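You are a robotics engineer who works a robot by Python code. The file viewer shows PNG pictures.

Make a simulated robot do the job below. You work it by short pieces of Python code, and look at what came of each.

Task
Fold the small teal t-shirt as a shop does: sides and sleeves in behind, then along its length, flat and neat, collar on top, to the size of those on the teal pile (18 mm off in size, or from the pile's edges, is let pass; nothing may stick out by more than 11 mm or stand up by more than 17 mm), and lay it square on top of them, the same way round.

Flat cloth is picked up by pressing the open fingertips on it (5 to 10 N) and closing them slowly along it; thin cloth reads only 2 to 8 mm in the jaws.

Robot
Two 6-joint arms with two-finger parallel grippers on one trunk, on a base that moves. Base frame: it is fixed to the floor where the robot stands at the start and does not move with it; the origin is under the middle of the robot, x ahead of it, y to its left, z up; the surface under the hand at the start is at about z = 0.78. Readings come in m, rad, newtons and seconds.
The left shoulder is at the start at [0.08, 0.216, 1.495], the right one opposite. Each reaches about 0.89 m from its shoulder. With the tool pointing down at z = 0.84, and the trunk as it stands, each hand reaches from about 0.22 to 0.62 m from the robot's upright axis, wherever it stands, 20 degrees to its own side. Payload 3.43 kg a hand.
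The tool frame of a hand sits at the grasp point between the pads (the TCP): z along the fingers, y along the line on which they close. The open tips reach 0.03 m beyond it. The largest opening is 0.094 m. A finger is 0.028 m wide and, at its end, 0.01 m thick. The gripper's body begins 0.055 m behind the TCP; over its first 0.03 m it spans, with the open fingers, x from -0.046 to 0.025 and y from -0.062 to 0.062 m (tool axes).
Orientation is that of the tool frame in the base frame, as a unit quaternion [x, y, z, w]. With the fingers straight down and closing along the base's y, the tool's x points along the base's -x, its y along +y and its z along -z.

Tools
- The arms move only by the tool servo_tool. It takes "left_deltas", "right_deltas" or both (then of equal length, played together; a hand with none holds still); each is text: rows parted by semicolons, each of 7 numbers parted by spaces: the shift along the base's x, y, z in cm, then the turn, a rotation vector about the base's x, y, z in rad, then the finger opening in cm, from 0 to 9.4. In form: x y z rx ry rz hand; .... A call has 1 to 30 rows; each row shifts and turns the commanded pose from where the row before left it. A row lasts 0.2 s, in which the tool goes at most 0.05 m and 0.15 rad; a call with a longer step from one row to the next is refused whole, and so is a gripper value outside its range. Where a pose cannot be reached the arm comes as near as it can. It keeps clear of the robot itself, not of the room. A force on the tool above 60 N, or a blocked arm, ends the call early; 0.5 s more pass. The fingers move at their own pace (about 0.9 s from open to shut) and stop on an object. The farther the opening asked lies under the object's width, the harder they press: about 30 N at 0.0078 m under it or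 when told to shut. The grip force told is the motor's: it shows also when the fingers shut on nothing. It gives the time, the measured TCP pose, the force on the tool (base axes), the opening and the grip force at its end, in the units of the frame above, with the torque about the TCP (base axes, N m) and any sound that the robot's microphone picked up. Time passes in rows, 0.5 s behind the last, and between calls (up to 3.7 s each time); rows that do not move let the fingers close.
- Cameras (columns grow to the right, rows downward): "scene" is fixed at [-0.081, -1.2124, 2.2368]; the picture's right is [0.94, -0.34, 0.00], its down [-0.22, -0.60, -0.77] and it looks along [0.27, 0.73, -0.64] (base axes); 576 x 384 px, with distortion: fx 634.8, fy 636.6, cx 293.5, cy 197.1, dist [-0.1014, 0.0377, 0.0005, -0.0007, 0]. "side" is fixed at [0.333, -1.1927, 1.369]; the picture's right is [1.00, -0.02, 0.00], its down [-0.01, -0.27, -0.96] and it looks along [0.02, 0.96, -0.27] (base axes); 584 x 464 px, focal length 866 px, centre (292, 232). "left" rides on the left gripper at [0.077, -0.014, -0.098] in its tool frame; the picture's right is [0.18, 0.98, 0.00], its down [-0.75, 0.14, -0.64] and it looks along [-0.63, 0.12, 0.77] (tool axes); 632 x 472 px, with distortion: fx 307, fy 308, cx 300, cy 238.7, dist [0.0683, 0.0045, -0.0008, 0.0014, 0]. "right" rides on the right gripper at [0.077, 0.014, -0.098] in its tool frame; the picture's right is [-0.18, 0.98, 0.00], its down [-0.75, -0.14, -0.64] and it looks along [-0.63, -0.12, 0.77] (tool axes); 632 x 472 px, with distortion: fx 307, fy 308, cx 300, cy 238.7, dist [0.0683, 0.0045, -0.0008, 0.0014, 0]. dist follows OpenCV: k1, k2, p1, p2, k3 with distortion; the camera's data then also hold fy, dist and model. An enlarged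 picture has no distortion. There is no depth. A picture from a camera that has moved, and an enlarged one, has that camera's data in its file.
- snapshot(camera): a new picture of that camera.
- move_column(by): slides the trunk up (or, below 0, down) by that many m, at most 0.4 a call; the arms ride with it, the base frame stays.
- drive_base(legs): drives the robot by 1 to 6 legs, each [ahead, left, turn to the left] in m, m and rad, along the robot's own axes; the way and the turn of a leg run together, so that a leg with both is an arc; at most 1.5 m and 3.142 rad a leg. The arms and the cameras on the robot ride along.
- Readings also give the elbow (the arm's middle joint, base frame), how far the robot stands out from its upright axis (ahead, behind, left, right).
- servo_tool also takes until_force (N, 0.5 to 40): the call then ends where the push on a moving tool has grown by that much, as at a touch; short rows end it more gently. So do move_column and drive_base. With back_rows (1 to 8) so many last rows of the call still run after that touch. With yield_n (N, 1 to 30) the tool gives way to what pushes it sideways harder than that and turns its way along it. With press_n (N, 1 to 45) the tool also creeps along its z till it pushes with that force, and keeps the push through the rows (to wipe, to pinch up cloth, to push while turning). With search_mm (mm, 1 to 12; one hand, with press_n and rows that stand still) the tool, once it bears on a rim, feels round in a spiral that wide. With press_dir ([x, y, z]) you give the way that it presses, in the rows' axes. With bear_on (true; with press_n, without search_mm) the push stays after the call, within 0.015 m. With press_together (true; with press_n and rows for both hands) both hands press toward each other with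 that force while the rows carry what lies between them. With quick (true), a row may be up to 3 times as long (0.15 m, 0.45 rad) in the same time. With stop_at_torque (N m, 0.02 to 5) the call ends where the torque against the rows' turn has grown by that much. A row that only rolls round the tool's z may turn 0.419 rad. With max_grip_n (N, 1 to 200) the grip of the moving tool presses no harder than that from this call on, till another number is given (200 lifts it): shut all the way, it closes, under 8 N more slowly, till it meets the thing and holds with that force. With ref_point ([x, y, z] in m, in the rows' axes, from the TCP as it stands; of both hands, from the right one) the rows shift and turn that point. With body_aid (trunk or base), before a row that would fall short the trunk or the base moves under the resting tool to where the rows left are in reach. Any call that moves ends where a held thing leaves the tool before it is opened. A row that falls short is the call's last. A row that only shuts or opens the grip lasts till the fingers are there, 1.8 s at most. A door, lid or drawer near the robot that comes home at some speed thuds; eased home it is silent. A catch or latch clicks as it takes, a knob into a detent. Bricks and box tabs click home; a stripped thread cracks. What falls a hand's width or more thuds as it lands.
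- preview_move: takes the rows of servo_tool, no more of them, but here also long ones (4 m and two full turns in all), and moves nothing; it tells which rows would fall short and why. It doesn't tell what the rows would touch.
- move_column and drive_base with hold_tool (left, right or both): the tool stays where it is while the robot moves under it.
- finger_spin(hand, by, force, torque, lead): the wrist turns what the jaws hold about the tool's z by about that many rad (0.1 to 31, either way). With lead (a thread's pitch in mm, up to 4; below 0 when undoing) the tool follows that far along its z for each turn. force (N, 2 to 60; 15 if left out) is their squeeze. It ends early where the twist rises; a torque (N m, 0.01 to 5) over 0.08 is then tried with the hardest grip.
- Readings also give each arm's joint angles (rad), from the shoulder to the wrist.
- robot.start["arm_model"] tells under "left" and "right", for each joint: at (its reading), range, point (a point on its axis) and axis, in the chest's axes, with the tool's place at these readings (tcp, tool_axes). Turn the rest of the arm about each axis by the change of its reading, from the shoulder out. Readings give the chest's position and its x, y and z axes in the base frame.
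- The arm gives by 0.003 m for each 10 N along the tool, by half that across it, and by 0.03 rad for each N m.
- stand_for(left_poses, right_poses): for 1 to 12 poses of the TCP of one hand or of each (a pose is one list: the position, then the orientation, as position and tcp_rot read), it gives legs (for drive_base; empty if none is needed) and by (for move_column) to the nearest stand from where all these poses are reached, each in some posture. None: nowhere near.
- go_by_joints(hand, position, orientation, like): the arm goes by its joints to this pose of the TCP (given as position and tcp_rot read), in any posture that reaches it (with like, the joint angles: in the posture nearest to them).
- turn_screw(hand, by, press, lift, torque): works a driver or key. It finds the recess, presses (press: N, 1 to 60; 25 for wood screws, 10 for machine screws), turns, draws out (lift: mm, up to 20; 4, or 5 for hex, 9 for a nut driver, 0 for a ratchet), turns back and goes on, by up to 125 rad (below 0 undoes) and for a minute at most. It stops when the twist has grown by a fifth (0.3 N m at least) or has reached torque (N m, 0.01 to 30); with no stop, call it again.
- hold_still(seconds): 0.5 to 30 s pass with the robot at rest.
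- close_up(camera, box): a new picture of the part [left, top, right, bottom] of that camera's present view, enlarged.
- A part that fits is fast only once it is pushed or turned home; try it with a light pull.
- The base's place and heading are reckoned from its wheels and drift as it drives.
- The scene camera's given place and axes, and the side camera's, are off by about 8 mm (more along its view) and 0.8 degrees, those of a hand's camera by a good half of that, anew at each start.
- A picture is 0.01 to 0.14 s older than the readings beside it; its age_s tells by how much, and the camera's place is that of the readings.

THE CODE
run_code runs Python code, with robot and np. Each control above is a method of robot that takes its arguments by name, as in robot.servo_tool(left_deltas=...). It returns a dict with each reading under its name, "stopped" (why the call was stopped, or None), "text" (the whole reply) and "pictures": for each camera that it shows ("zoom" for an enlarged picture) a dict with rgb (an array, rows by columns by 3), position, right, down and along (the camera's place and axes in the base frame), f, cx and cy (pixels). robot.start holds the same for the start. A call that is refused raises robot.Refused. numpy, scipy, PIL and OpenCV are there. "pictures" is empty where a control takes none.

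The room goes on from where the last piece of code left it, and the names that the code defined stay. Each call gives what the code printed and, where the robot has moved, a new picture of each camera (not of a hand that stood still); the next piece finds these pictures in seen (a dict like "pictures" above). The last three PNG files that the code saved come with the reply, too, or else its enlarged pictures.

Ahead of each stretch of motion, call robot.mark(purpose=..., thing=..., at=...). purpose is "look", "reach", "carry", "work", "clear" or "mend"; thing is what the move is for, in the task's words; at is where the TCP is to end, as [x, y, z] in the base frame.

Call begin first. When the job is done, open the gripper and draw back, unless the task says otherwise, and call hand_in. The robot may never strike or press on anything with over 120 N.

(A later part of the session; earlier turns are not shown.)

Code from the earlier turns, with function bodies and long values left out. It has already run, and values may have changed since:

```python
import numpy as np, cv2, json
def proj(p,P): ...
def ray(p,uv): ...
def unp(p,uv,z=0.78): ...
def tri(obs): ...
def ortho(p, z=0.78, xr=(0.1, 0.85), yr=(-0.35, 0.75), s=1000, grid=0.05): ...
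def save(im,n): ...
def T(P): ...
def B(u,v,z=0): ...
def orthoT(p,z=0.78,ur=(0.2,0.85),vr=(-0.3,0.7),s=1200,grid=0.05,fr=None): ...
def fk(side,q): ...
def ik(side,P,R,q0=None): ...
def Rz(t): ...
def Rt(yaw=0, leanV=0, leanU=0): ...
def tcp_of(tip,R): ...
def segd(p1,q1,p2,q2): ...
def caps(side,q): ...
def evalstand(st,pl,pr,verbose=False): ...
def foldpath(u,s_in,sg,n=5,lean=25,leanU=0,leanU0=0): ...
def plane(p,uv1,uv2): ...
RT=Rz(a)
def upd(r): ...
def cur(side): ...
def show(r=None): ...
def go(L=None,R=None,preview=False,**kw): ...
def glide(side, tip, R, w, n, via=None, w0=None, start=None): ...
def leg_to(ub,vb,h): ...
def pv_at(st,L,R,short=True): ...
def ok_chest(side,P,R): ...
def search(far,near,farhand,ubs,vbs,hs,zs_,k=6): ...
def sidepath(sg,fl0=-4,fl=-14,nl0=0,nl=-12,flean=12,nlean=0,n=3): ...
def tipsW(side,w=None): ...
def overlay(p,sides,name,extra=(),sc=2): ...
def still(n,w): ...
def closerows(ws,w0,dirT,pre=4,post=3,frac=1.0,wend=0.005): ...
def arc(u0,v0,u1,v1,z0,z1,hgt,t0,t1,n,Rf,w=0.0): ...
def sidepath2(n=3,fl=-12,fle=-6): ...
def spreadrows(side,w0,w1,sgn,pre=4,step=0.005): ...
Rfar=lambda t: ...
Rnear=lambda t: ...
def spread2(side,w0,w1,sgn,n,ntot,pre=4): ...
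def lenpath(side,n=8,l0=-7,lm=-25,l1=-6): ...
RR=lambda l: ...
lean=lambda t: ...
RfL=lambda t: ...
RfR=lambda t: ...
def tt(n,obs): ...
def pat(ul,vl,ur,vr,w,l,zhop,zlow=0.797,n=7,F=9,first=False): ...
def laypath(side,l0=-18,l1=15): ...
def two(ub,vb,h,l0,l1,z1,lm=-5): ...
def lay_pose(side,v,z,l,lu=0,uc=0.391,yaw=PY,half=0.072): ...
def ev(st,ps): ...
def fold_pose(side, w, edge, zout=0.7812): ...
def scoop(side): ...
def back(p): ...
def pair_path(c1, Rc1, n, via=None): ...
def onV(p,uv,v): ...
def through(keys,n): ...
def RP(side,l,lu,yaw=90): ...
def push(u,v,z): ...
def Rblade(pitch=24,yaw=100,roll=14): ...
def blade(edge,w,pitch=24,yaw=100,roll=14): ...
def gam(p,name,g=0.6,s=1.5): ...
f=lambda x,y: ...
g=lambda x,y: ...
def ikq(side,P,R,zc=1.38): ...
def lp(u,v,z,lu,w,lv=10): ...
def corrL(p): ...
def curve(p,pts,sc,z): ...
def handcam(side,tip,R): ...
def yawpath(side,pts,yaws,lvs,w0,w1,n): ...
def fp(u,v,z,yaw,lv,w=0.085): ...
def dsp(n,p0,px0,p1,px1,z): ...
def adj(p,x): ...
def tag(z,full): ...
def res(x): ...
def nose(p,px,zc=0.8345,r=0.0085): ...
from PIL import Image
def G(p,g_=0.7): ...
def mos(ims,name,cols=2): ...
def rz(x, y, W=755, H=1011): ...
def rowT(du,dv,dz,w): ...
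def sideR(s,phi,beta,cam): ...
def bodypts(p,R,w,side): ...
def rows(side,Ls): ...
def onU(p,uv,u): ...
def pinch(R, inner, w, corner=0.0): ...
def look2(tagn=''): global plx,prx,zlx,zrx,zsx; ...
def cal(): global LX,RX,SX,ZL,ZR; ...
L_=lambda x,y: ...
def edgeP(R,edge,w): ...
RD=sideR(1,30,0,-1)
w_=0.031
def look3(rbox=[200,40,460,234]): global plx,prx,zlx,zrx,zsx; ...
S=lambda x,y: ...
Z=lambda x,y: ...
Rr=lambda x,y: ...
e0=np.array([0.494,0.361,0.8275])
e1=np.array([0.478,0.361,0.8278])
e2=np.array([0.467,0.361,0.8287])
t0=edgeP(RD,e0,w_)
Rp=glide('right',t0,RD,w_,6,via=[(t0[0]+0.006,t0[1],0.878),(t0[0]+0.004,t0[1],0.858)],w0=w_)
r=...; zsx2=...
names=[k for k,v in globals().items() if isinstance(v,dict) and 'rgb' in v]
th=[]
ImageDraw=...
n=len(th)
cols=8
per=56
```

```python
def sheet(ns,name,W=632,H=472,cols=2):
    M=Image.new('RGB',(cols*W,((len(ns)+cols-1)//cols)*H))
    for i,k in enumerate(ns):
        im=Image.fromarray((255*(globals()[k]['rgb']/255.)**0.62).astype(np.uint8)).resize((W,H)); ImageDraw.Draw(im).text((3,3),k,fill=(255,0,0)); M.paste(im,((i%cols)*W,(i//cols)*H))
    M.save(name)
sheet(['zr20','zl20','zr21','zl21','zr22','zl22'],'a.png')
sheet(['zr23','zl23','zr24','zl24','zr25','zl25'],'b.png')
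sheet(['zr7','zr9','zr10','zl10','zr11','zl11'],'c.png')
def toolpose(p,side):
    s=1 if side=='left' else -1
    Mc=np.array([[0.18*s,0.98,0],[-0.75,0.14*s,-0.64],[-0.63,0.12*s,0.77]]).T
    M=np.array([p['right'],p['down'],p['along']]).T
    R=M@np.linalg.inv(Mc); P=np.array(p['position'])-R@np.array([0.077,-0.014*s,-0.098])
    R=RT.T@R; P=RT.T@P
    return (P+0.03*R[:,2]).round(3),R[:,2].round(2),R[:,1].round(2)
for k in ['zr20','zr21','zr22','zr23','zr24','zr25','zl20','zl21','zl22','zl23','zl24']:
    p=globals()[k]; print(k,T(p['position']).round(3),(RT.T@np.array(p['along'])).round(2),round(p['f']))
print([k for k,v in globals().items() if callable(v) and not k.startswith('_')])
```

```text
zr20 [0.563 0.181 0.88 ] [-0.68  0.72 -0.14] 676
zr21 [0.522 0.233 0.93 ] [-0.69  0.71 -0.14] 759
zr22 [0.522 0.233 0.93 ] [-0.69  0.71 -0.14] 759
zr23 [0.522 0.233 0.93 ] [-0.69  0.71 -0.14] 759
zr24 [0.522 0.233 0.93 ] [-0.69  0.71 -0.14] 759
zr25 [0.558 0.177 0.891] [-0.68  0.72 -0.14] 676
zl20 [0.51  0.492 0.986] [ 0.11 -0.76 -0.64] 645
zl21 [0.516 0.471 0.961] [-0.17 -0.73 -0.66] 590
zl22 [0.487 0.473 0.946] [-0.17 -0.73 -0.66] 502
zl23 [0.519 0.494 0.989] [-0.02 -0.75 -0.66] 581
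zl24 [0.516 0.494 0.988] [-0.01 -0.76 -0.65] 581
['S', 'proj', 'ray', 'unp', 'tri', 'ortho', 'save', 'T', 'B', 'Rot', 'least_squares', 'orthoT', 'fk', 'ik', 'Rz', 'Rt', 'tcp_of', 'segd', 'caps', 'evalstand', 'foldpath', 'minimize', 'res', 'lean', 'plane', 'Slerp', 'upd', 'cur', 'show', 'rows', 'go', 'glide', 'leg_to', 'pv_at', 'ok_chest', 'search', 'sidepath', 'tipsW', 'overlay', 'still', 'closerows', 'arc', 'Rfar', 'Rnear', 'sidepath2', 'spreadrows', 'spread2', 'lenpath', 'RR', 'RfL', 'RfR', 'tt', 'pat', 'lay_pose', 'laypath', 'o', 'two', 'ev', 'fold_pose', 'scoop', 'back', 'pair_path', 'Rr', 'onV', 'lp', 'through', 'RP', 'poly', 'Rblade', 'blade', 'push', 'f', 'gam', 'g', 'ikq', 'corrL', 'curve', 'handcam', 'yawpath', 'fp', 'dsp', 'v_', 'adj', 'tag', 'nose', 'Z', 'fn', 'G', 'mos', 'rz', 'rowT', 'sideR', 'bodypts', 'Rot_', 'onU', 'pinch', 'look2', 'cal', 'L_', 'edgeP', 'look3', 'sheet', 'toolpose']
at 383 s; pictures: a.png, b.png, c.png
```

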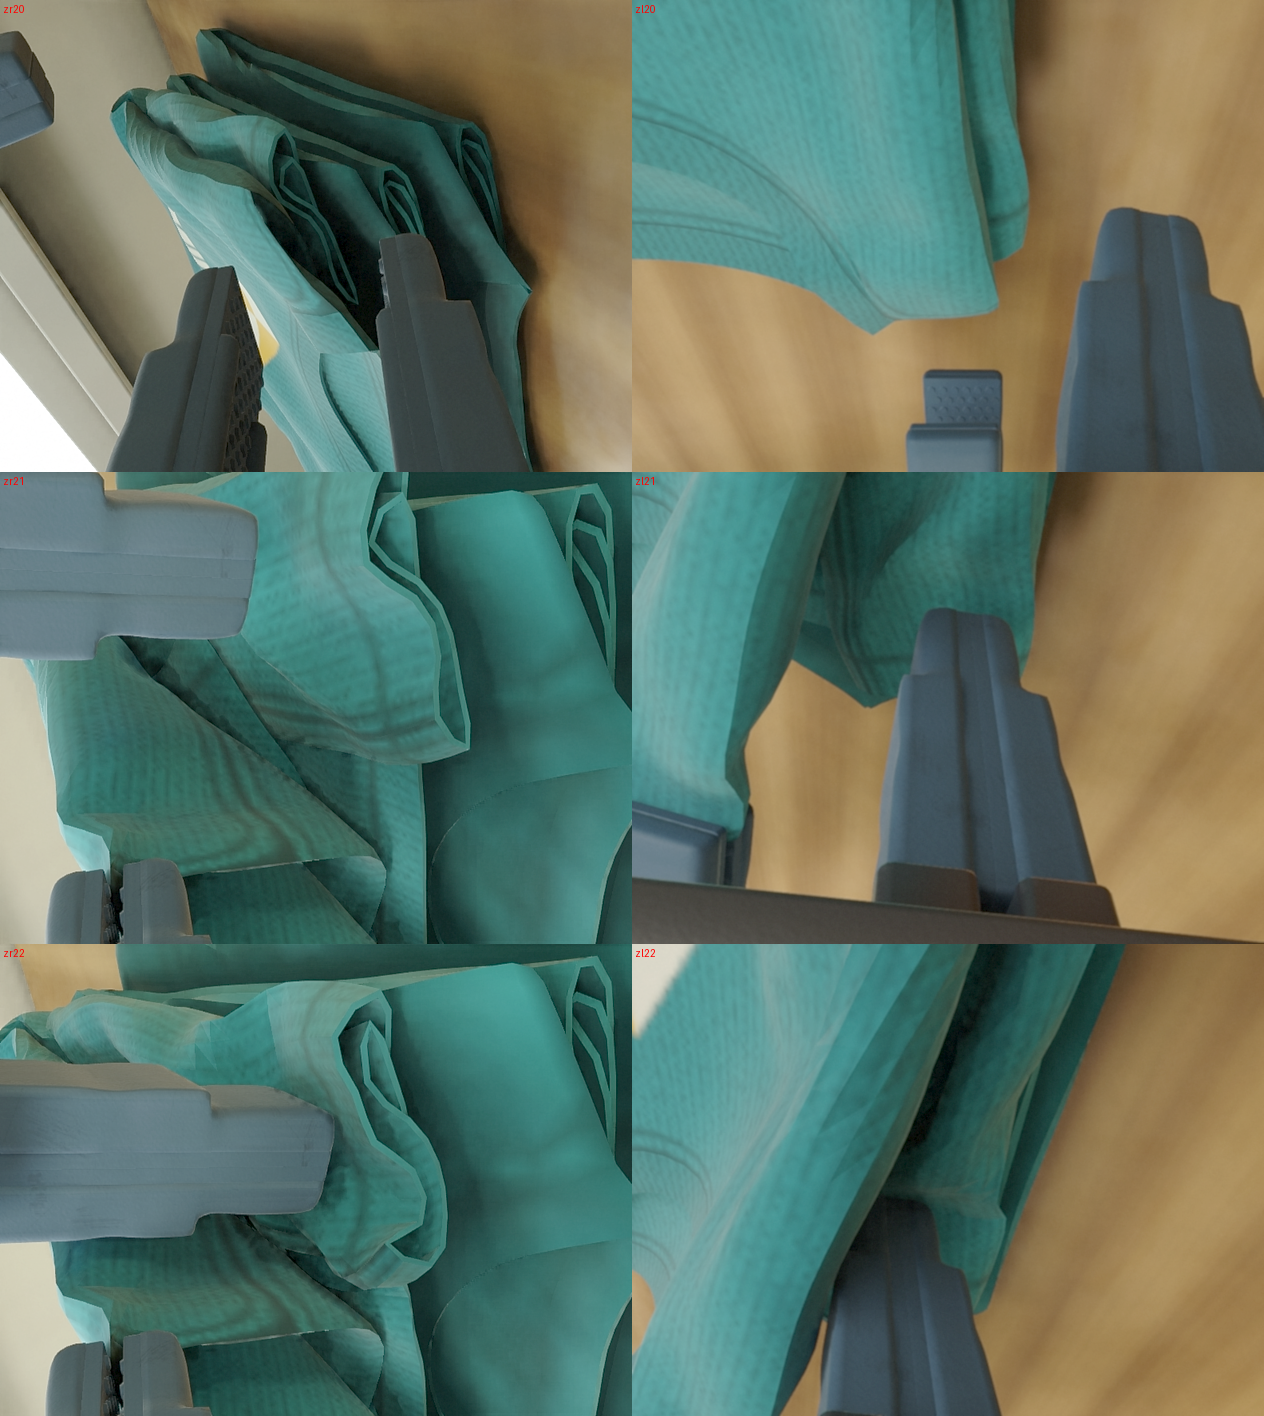

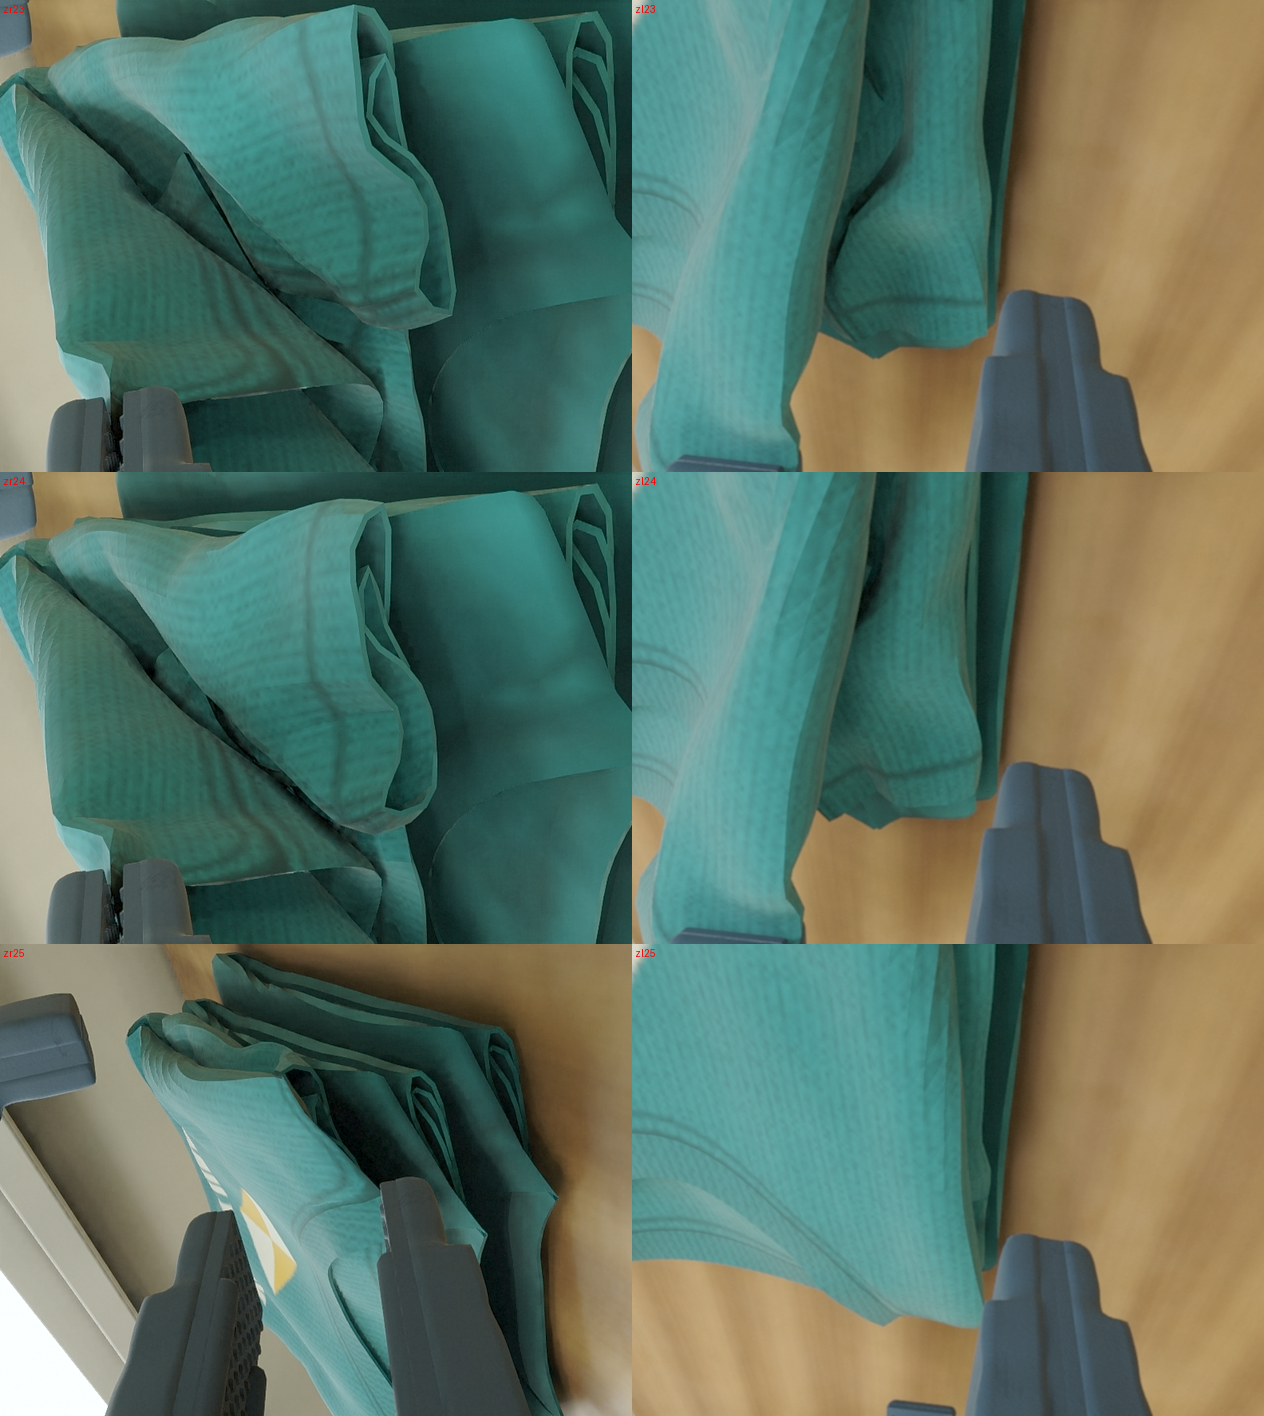

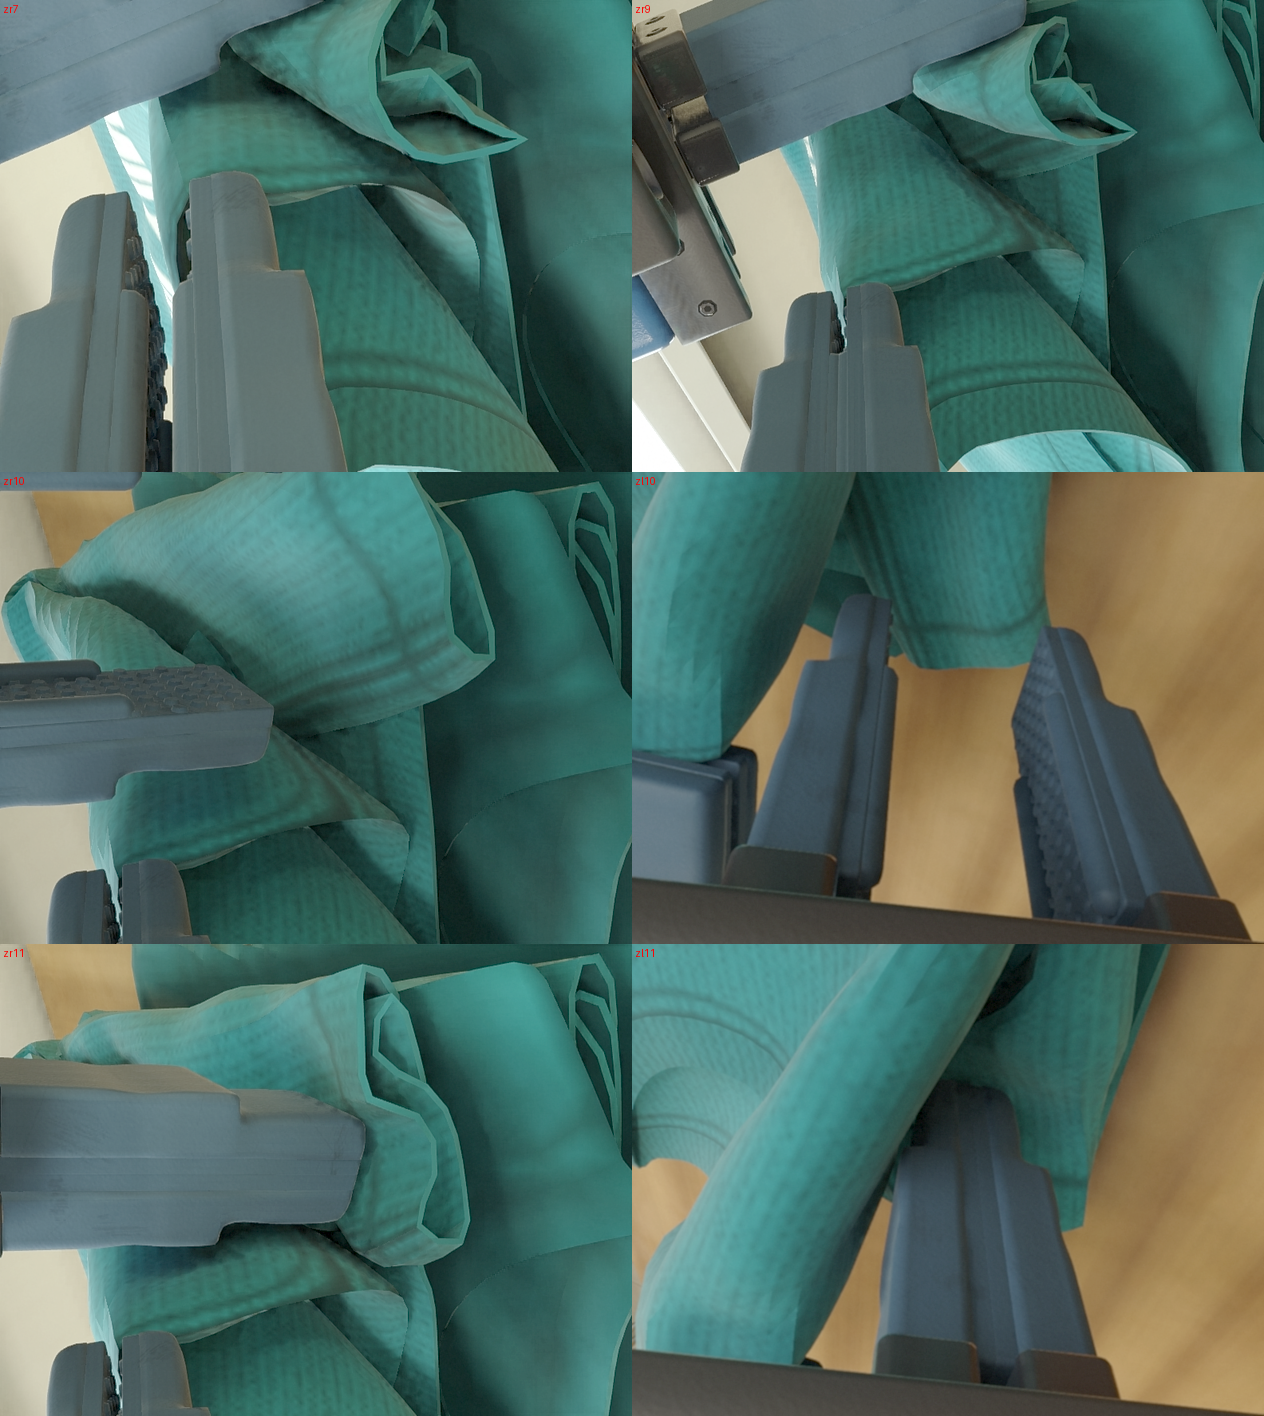

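```python
def E(e,w,R=None):
    R=RD if R is None else R
    return (tcp_of(edgeP(R,e,w),R),R,w)
robot.mark(purpose='mend',thing='teal t-shirt',at=list(B(*E((0.466,0.359,0.840),0.05)[0])))
Rp=[E((0.467,0.3605,0.8325),0.031),E((0.467,0.360,0.837),0.037),E((0.4665,0.3595,0.840),0.044),E((0.466,0.359,0.840),0.05),E((0.466,0.359,0.840),0.05)]
def look4():
    global zsx2
    look3([140,0,540,298])
    zsx2=robot.close_up(camera='side',box=[230,237,300,293])['pictures']['zoom']; gam(zsx2,'a.png',0.6,1.5)
r=go(None,Rp); look4()
```

```text
stopped: None
left tip [0.4003 0.5001 0.9097] z [ 0.005  0.006 -1.   ] y [ 1.    -0.001  0.005] F [-0.6 -0.8  1.2] w 0.094 g 0.0
right tip [0.4357 0.3589 0.8572] z [-0.499  0.004 -0.866] y [-0.866  0.005  0.499] F [ 0.6 -1.7 -0.4] w 0.05 g 0.1
base [0.0181, 0.0496, 0.852] chest [0.0191, 0.0536, 1.3799] t 384.2
a.png (948, 708)
b.png (948, 708)
c.png (1168, 928)
a.png (876, 696)
at 384 s; pictures: scene, right, side, b.png, c.png, a.png
```

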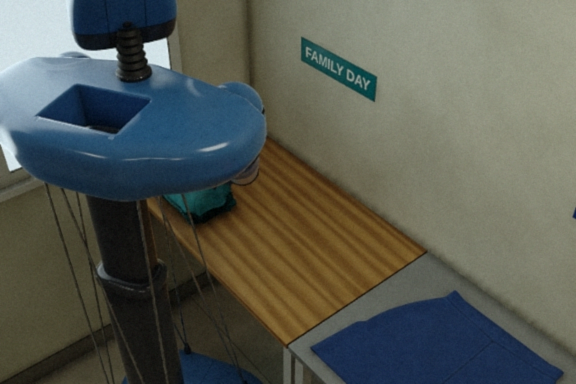

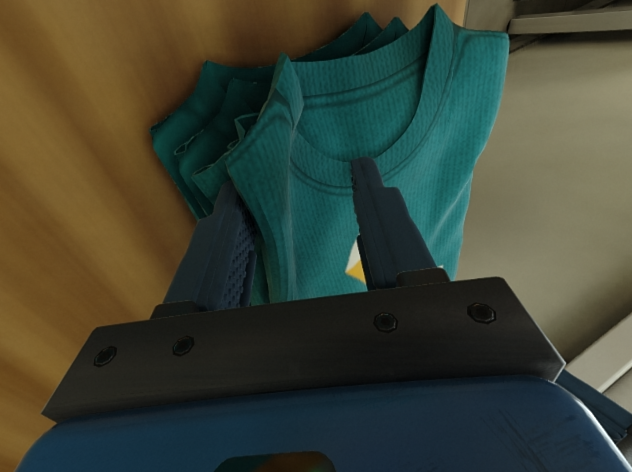

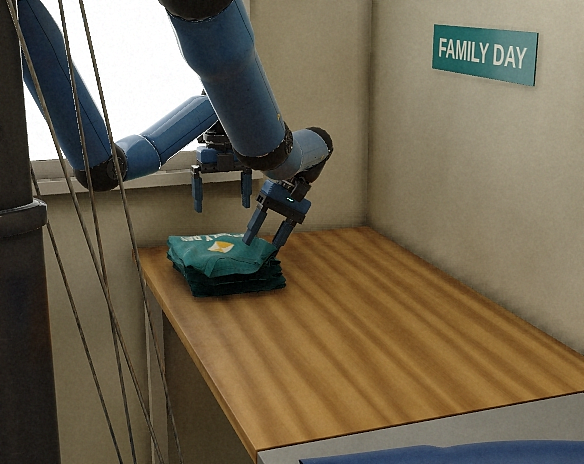

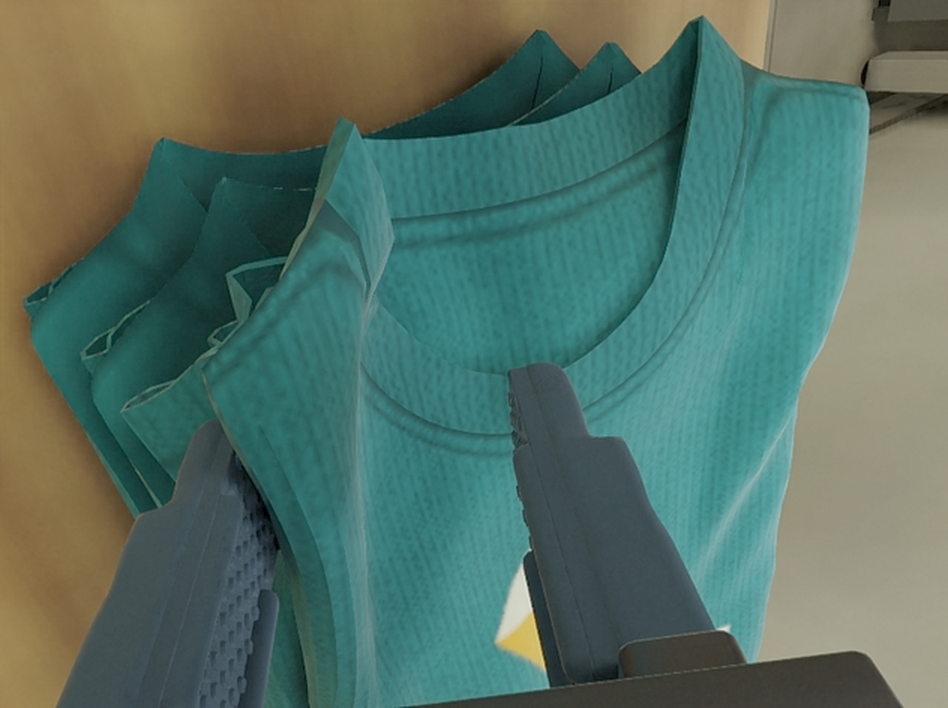

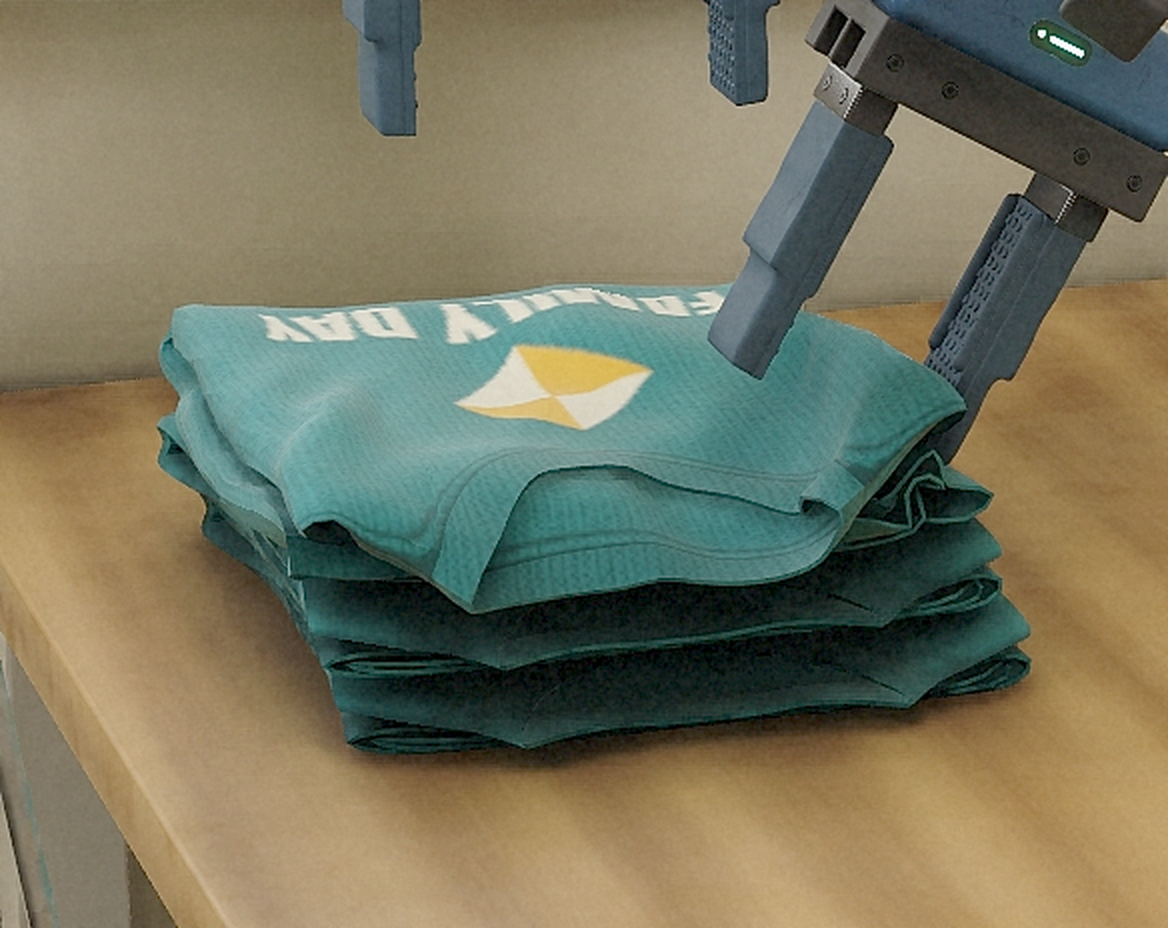

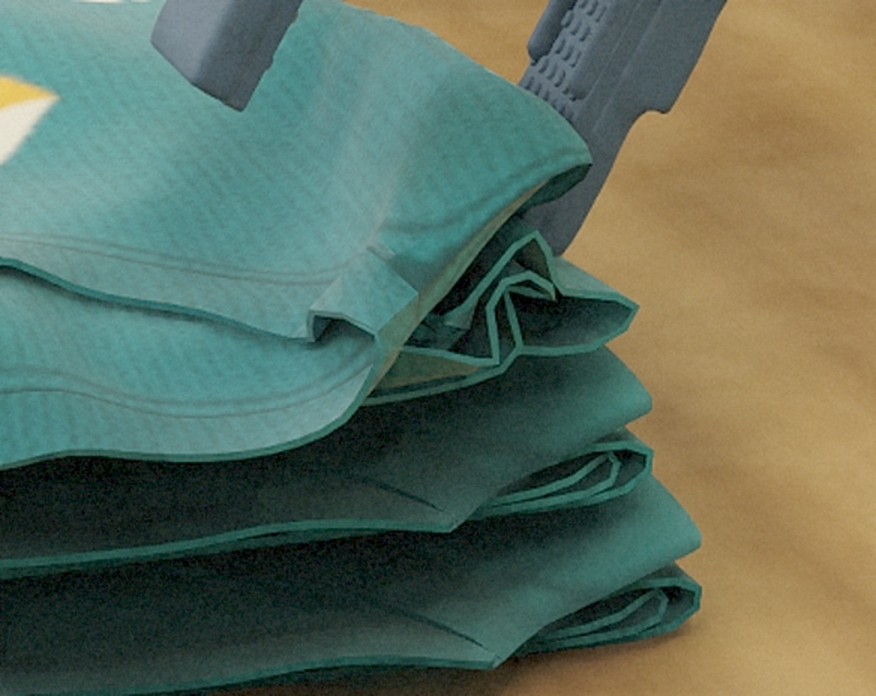

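```python
q1=robot.close_up(camera='side',box=[255,250,290,278])['pictures']['zoom']; gam(q1,'a.png',0.5,1.5)
q2=robot.close_up(camera='right',box=[175,50,315,190])['pictures']['zoom']; gam(q2,'b.png',0.5,1.5)
q3=robot.close_up(camera='left',box=[270,170,430,300])['pictures']['zoom']; gam(q3,'c.png',0.6,1.5)
```

```text
a.png (876, 696)
b.png (948, 708)
c.png (948, 708)
at 384 s; pictures: a.png, b.png, c.png
```

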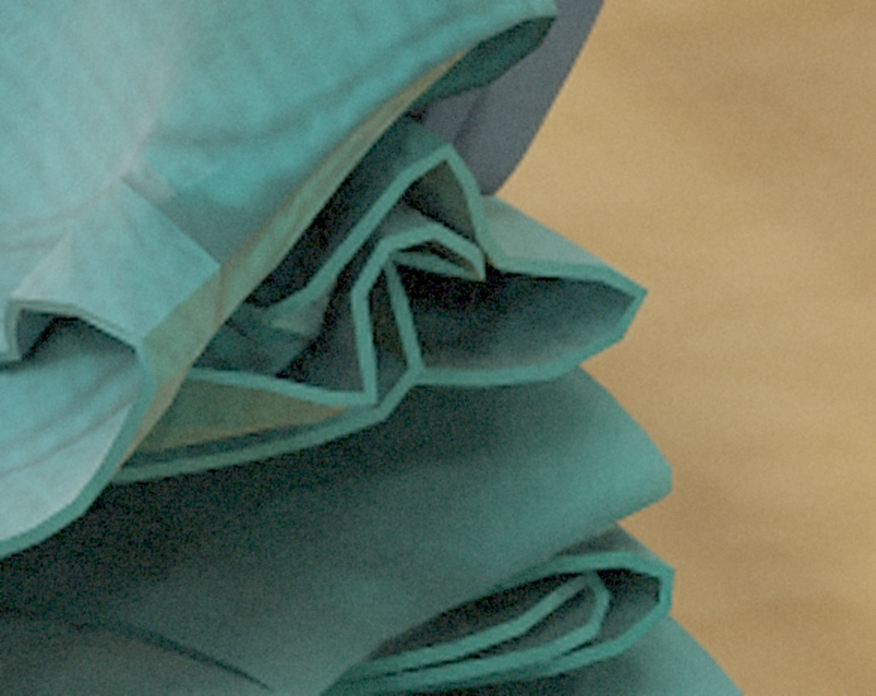

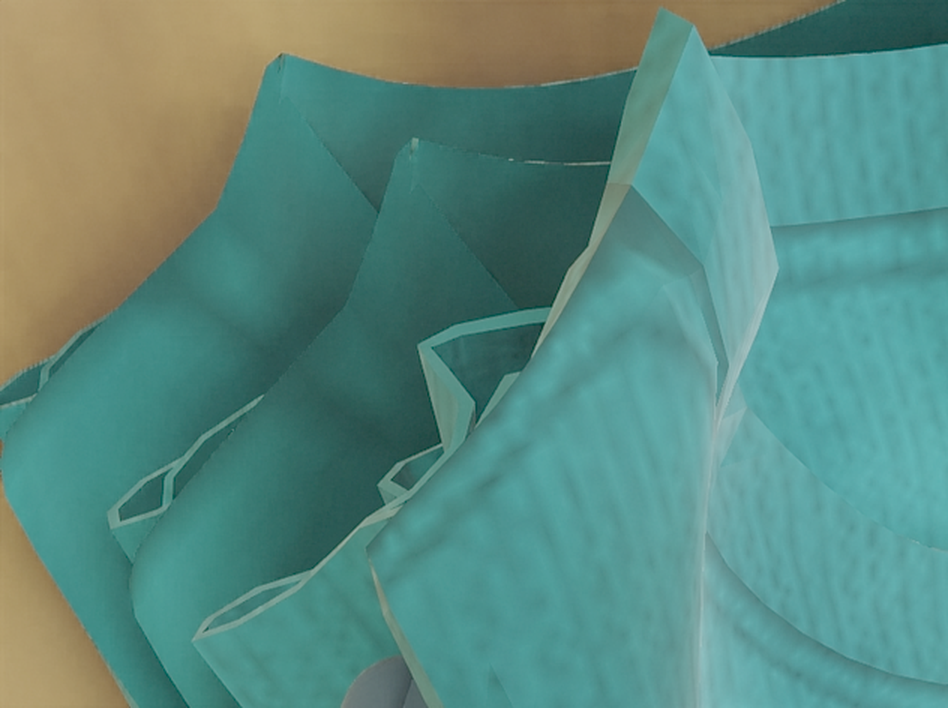

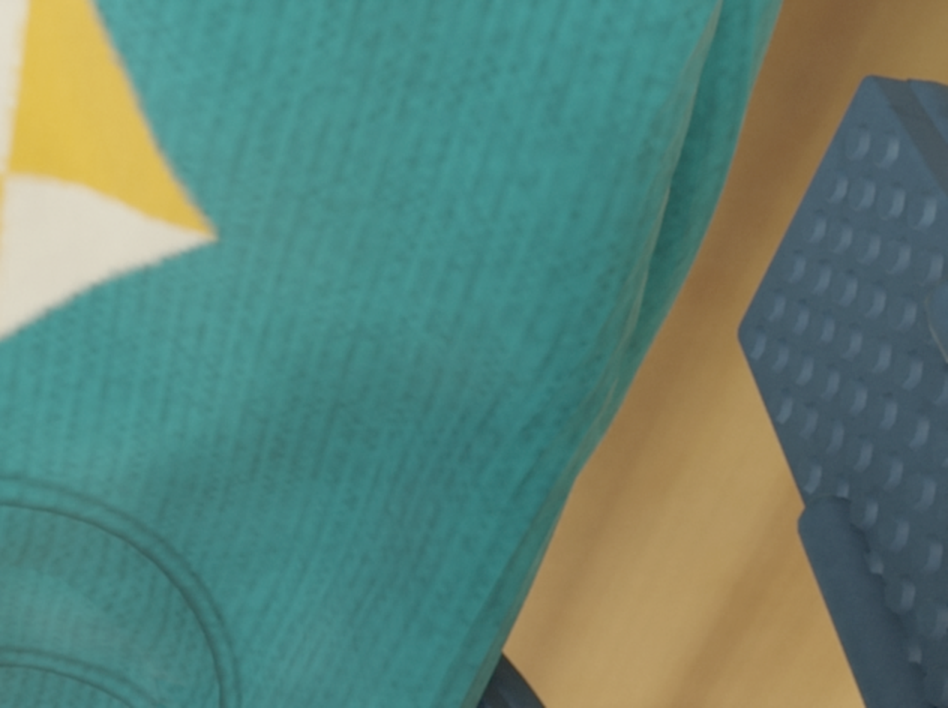

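```python
robot.mark(purpose='mend',thing='teal t-shirt',at=list(B(*E((0.449,0.359,0.8298),0.05)[0])))
Rp=[E(p,0.05) for p in [(0.4635,0.359,0.8385),(0.4605,0.359,0.8365),(0.4575,0.359,0.834),(0.4545,0.359,0.8317),(0.4515,0.359,0.830),(0.449,0.359,0.8298)]]
r=go(None,Rp); look4()
```

```text
stopped: None
left tip [0.4003 0.5002 0.9096] z [ 0.005  0.006 -1.   ] y [ 1.    -0.001  0.005] F [-0.5 -0.6  1.4] w 0.094 g 0.0
right tip [0.4195 0.3586 0.8477] z [-0.498  0.001 -0.867] y [-0.867 -0.002  0.498] F [0.8 0.4 1.1] w 0.05 g 0.1
base [0.0181, 0.0496, 0.852] chest [0.0191, 0.0538, 1.3799] t 385.8
a.png (948, 708)
b.png (948, 708)
c.png (1168, 928)
a.png (876, 696)
at 386 s; pictures: scene, right, side, b.png, c.png, a.png
```

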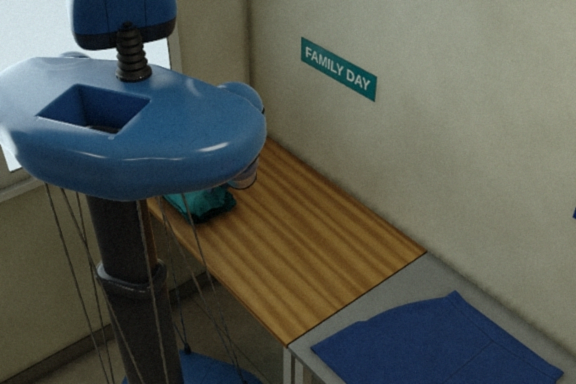

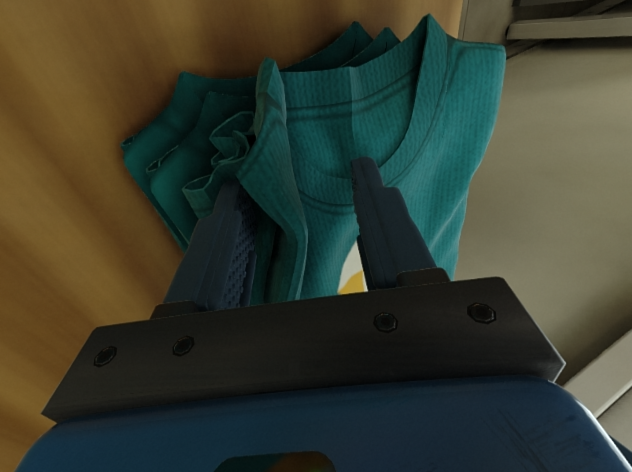

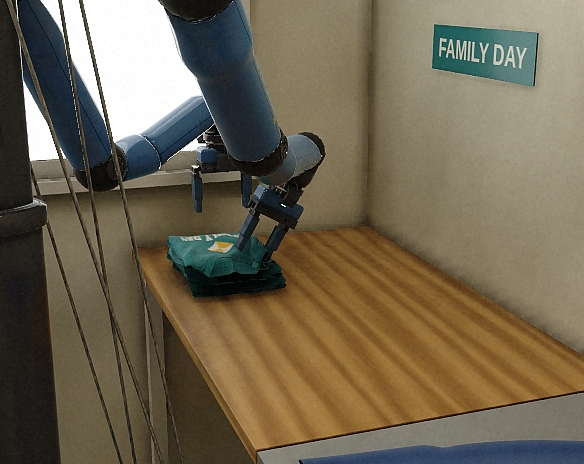

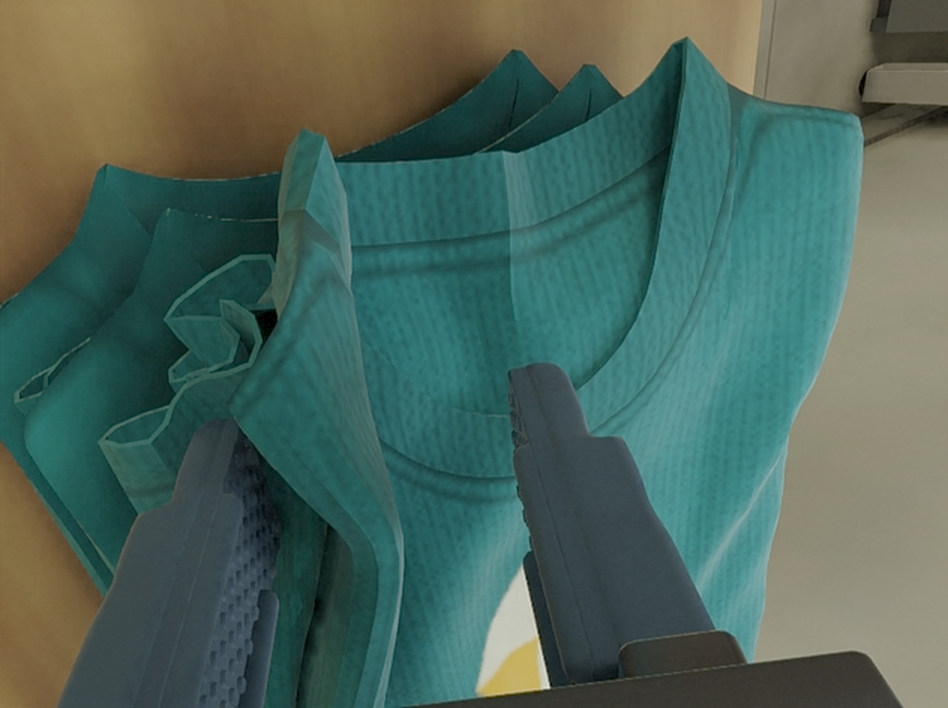

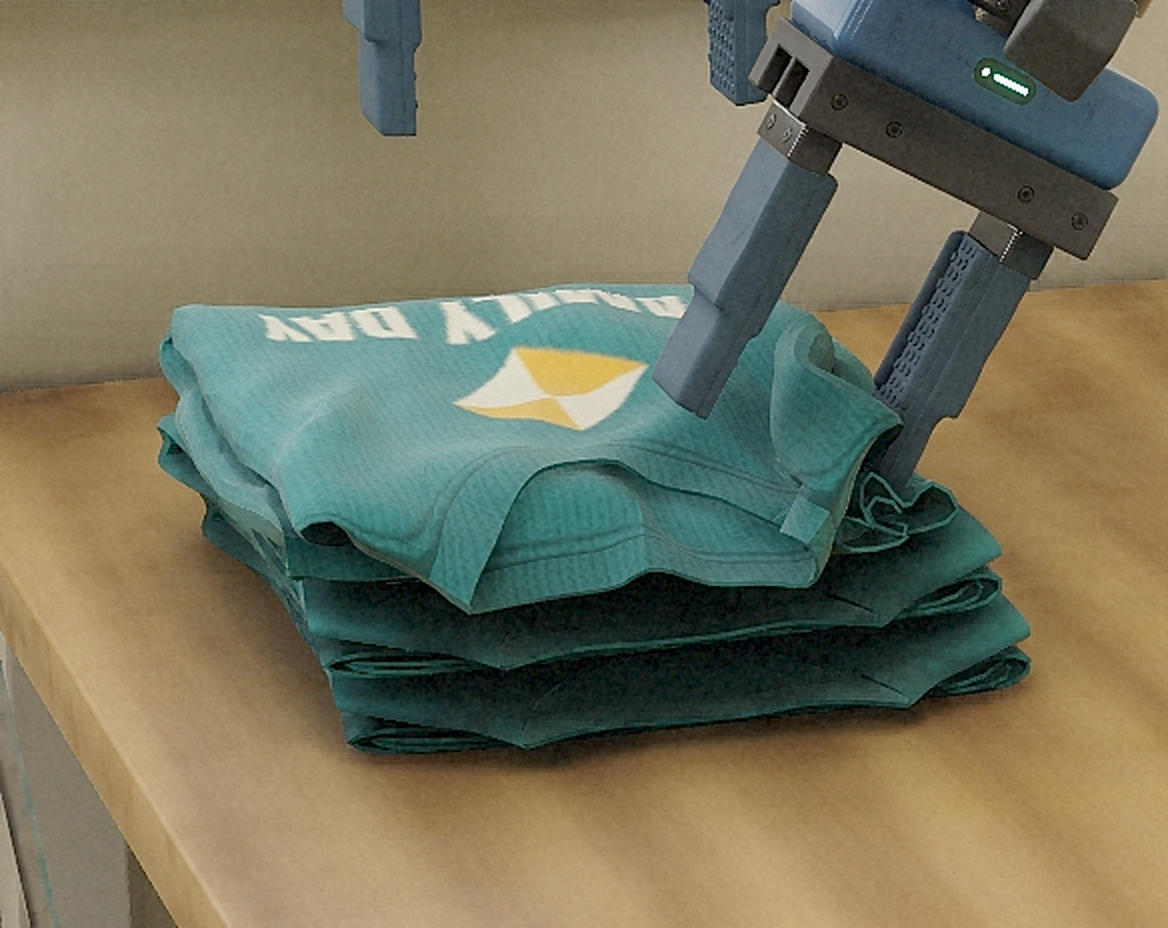

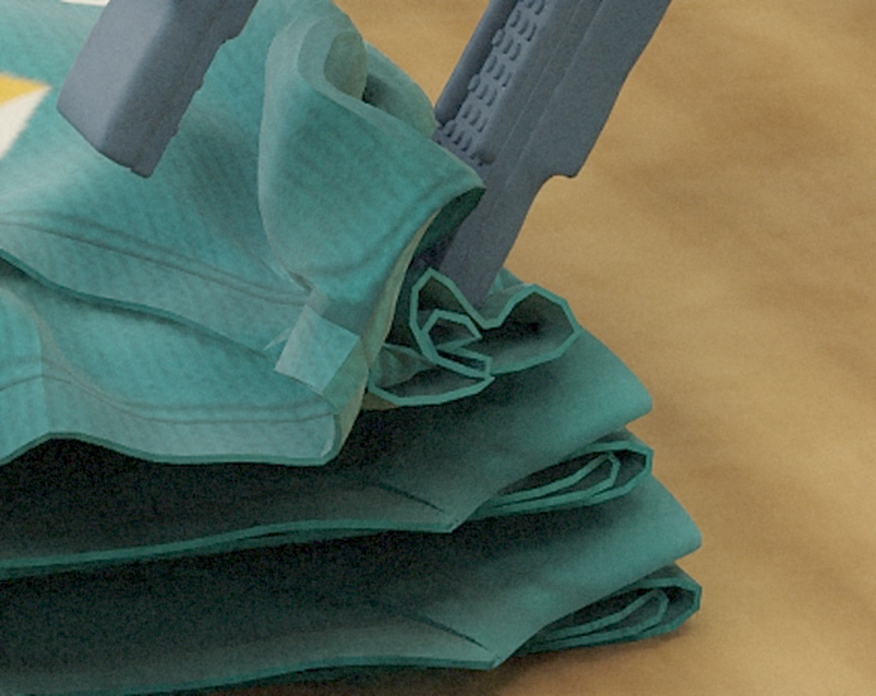

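```python
robot.mark(purpose='clear',thing='teal t-shirt',at=list(B(*E((0.505,0.360,0.864),0.04)[0])))
Rp=[E(p,w) for p,w in [((0.450,0.359,0.833),0.05),((0.454,0.359,0.838),0.05),((0.461,0.359,0.843),0.05),((0.470,0.359,0.847),0.05),((0.481,0.3595,0.851),0.05),((0.493,0.360,0.857),0.045),((0.505,0.360,0.864),0.04)]]
r=go(None,Rp); look4()
```

```text
stopped: None
left tip [0.4002 0.5001 0.9097] z [ 0.005  0.006 -1.   ] y [ 1.    -0.001  0.005] F [-0.6 -0.6  1.1] w 0.094 g 0.1
right tip [0.4785 0.3602 0.8789] z [-0.502  0.    -0.865] y [-0.865 -0.002  0.502] F [-2.1 -1.5 -0.5] w 0.04 g 0.0
base [0.0181, 0.0496, 0.852] chest [0.019, 0.0537, 1.3799] t 387.7
a.png (948, 708)
b.png (948, 708)
c.png (1168, 928)
a.png (876, 696)
at 388 s; pictures: scene, right, side, b.png, c.png, a.png
```

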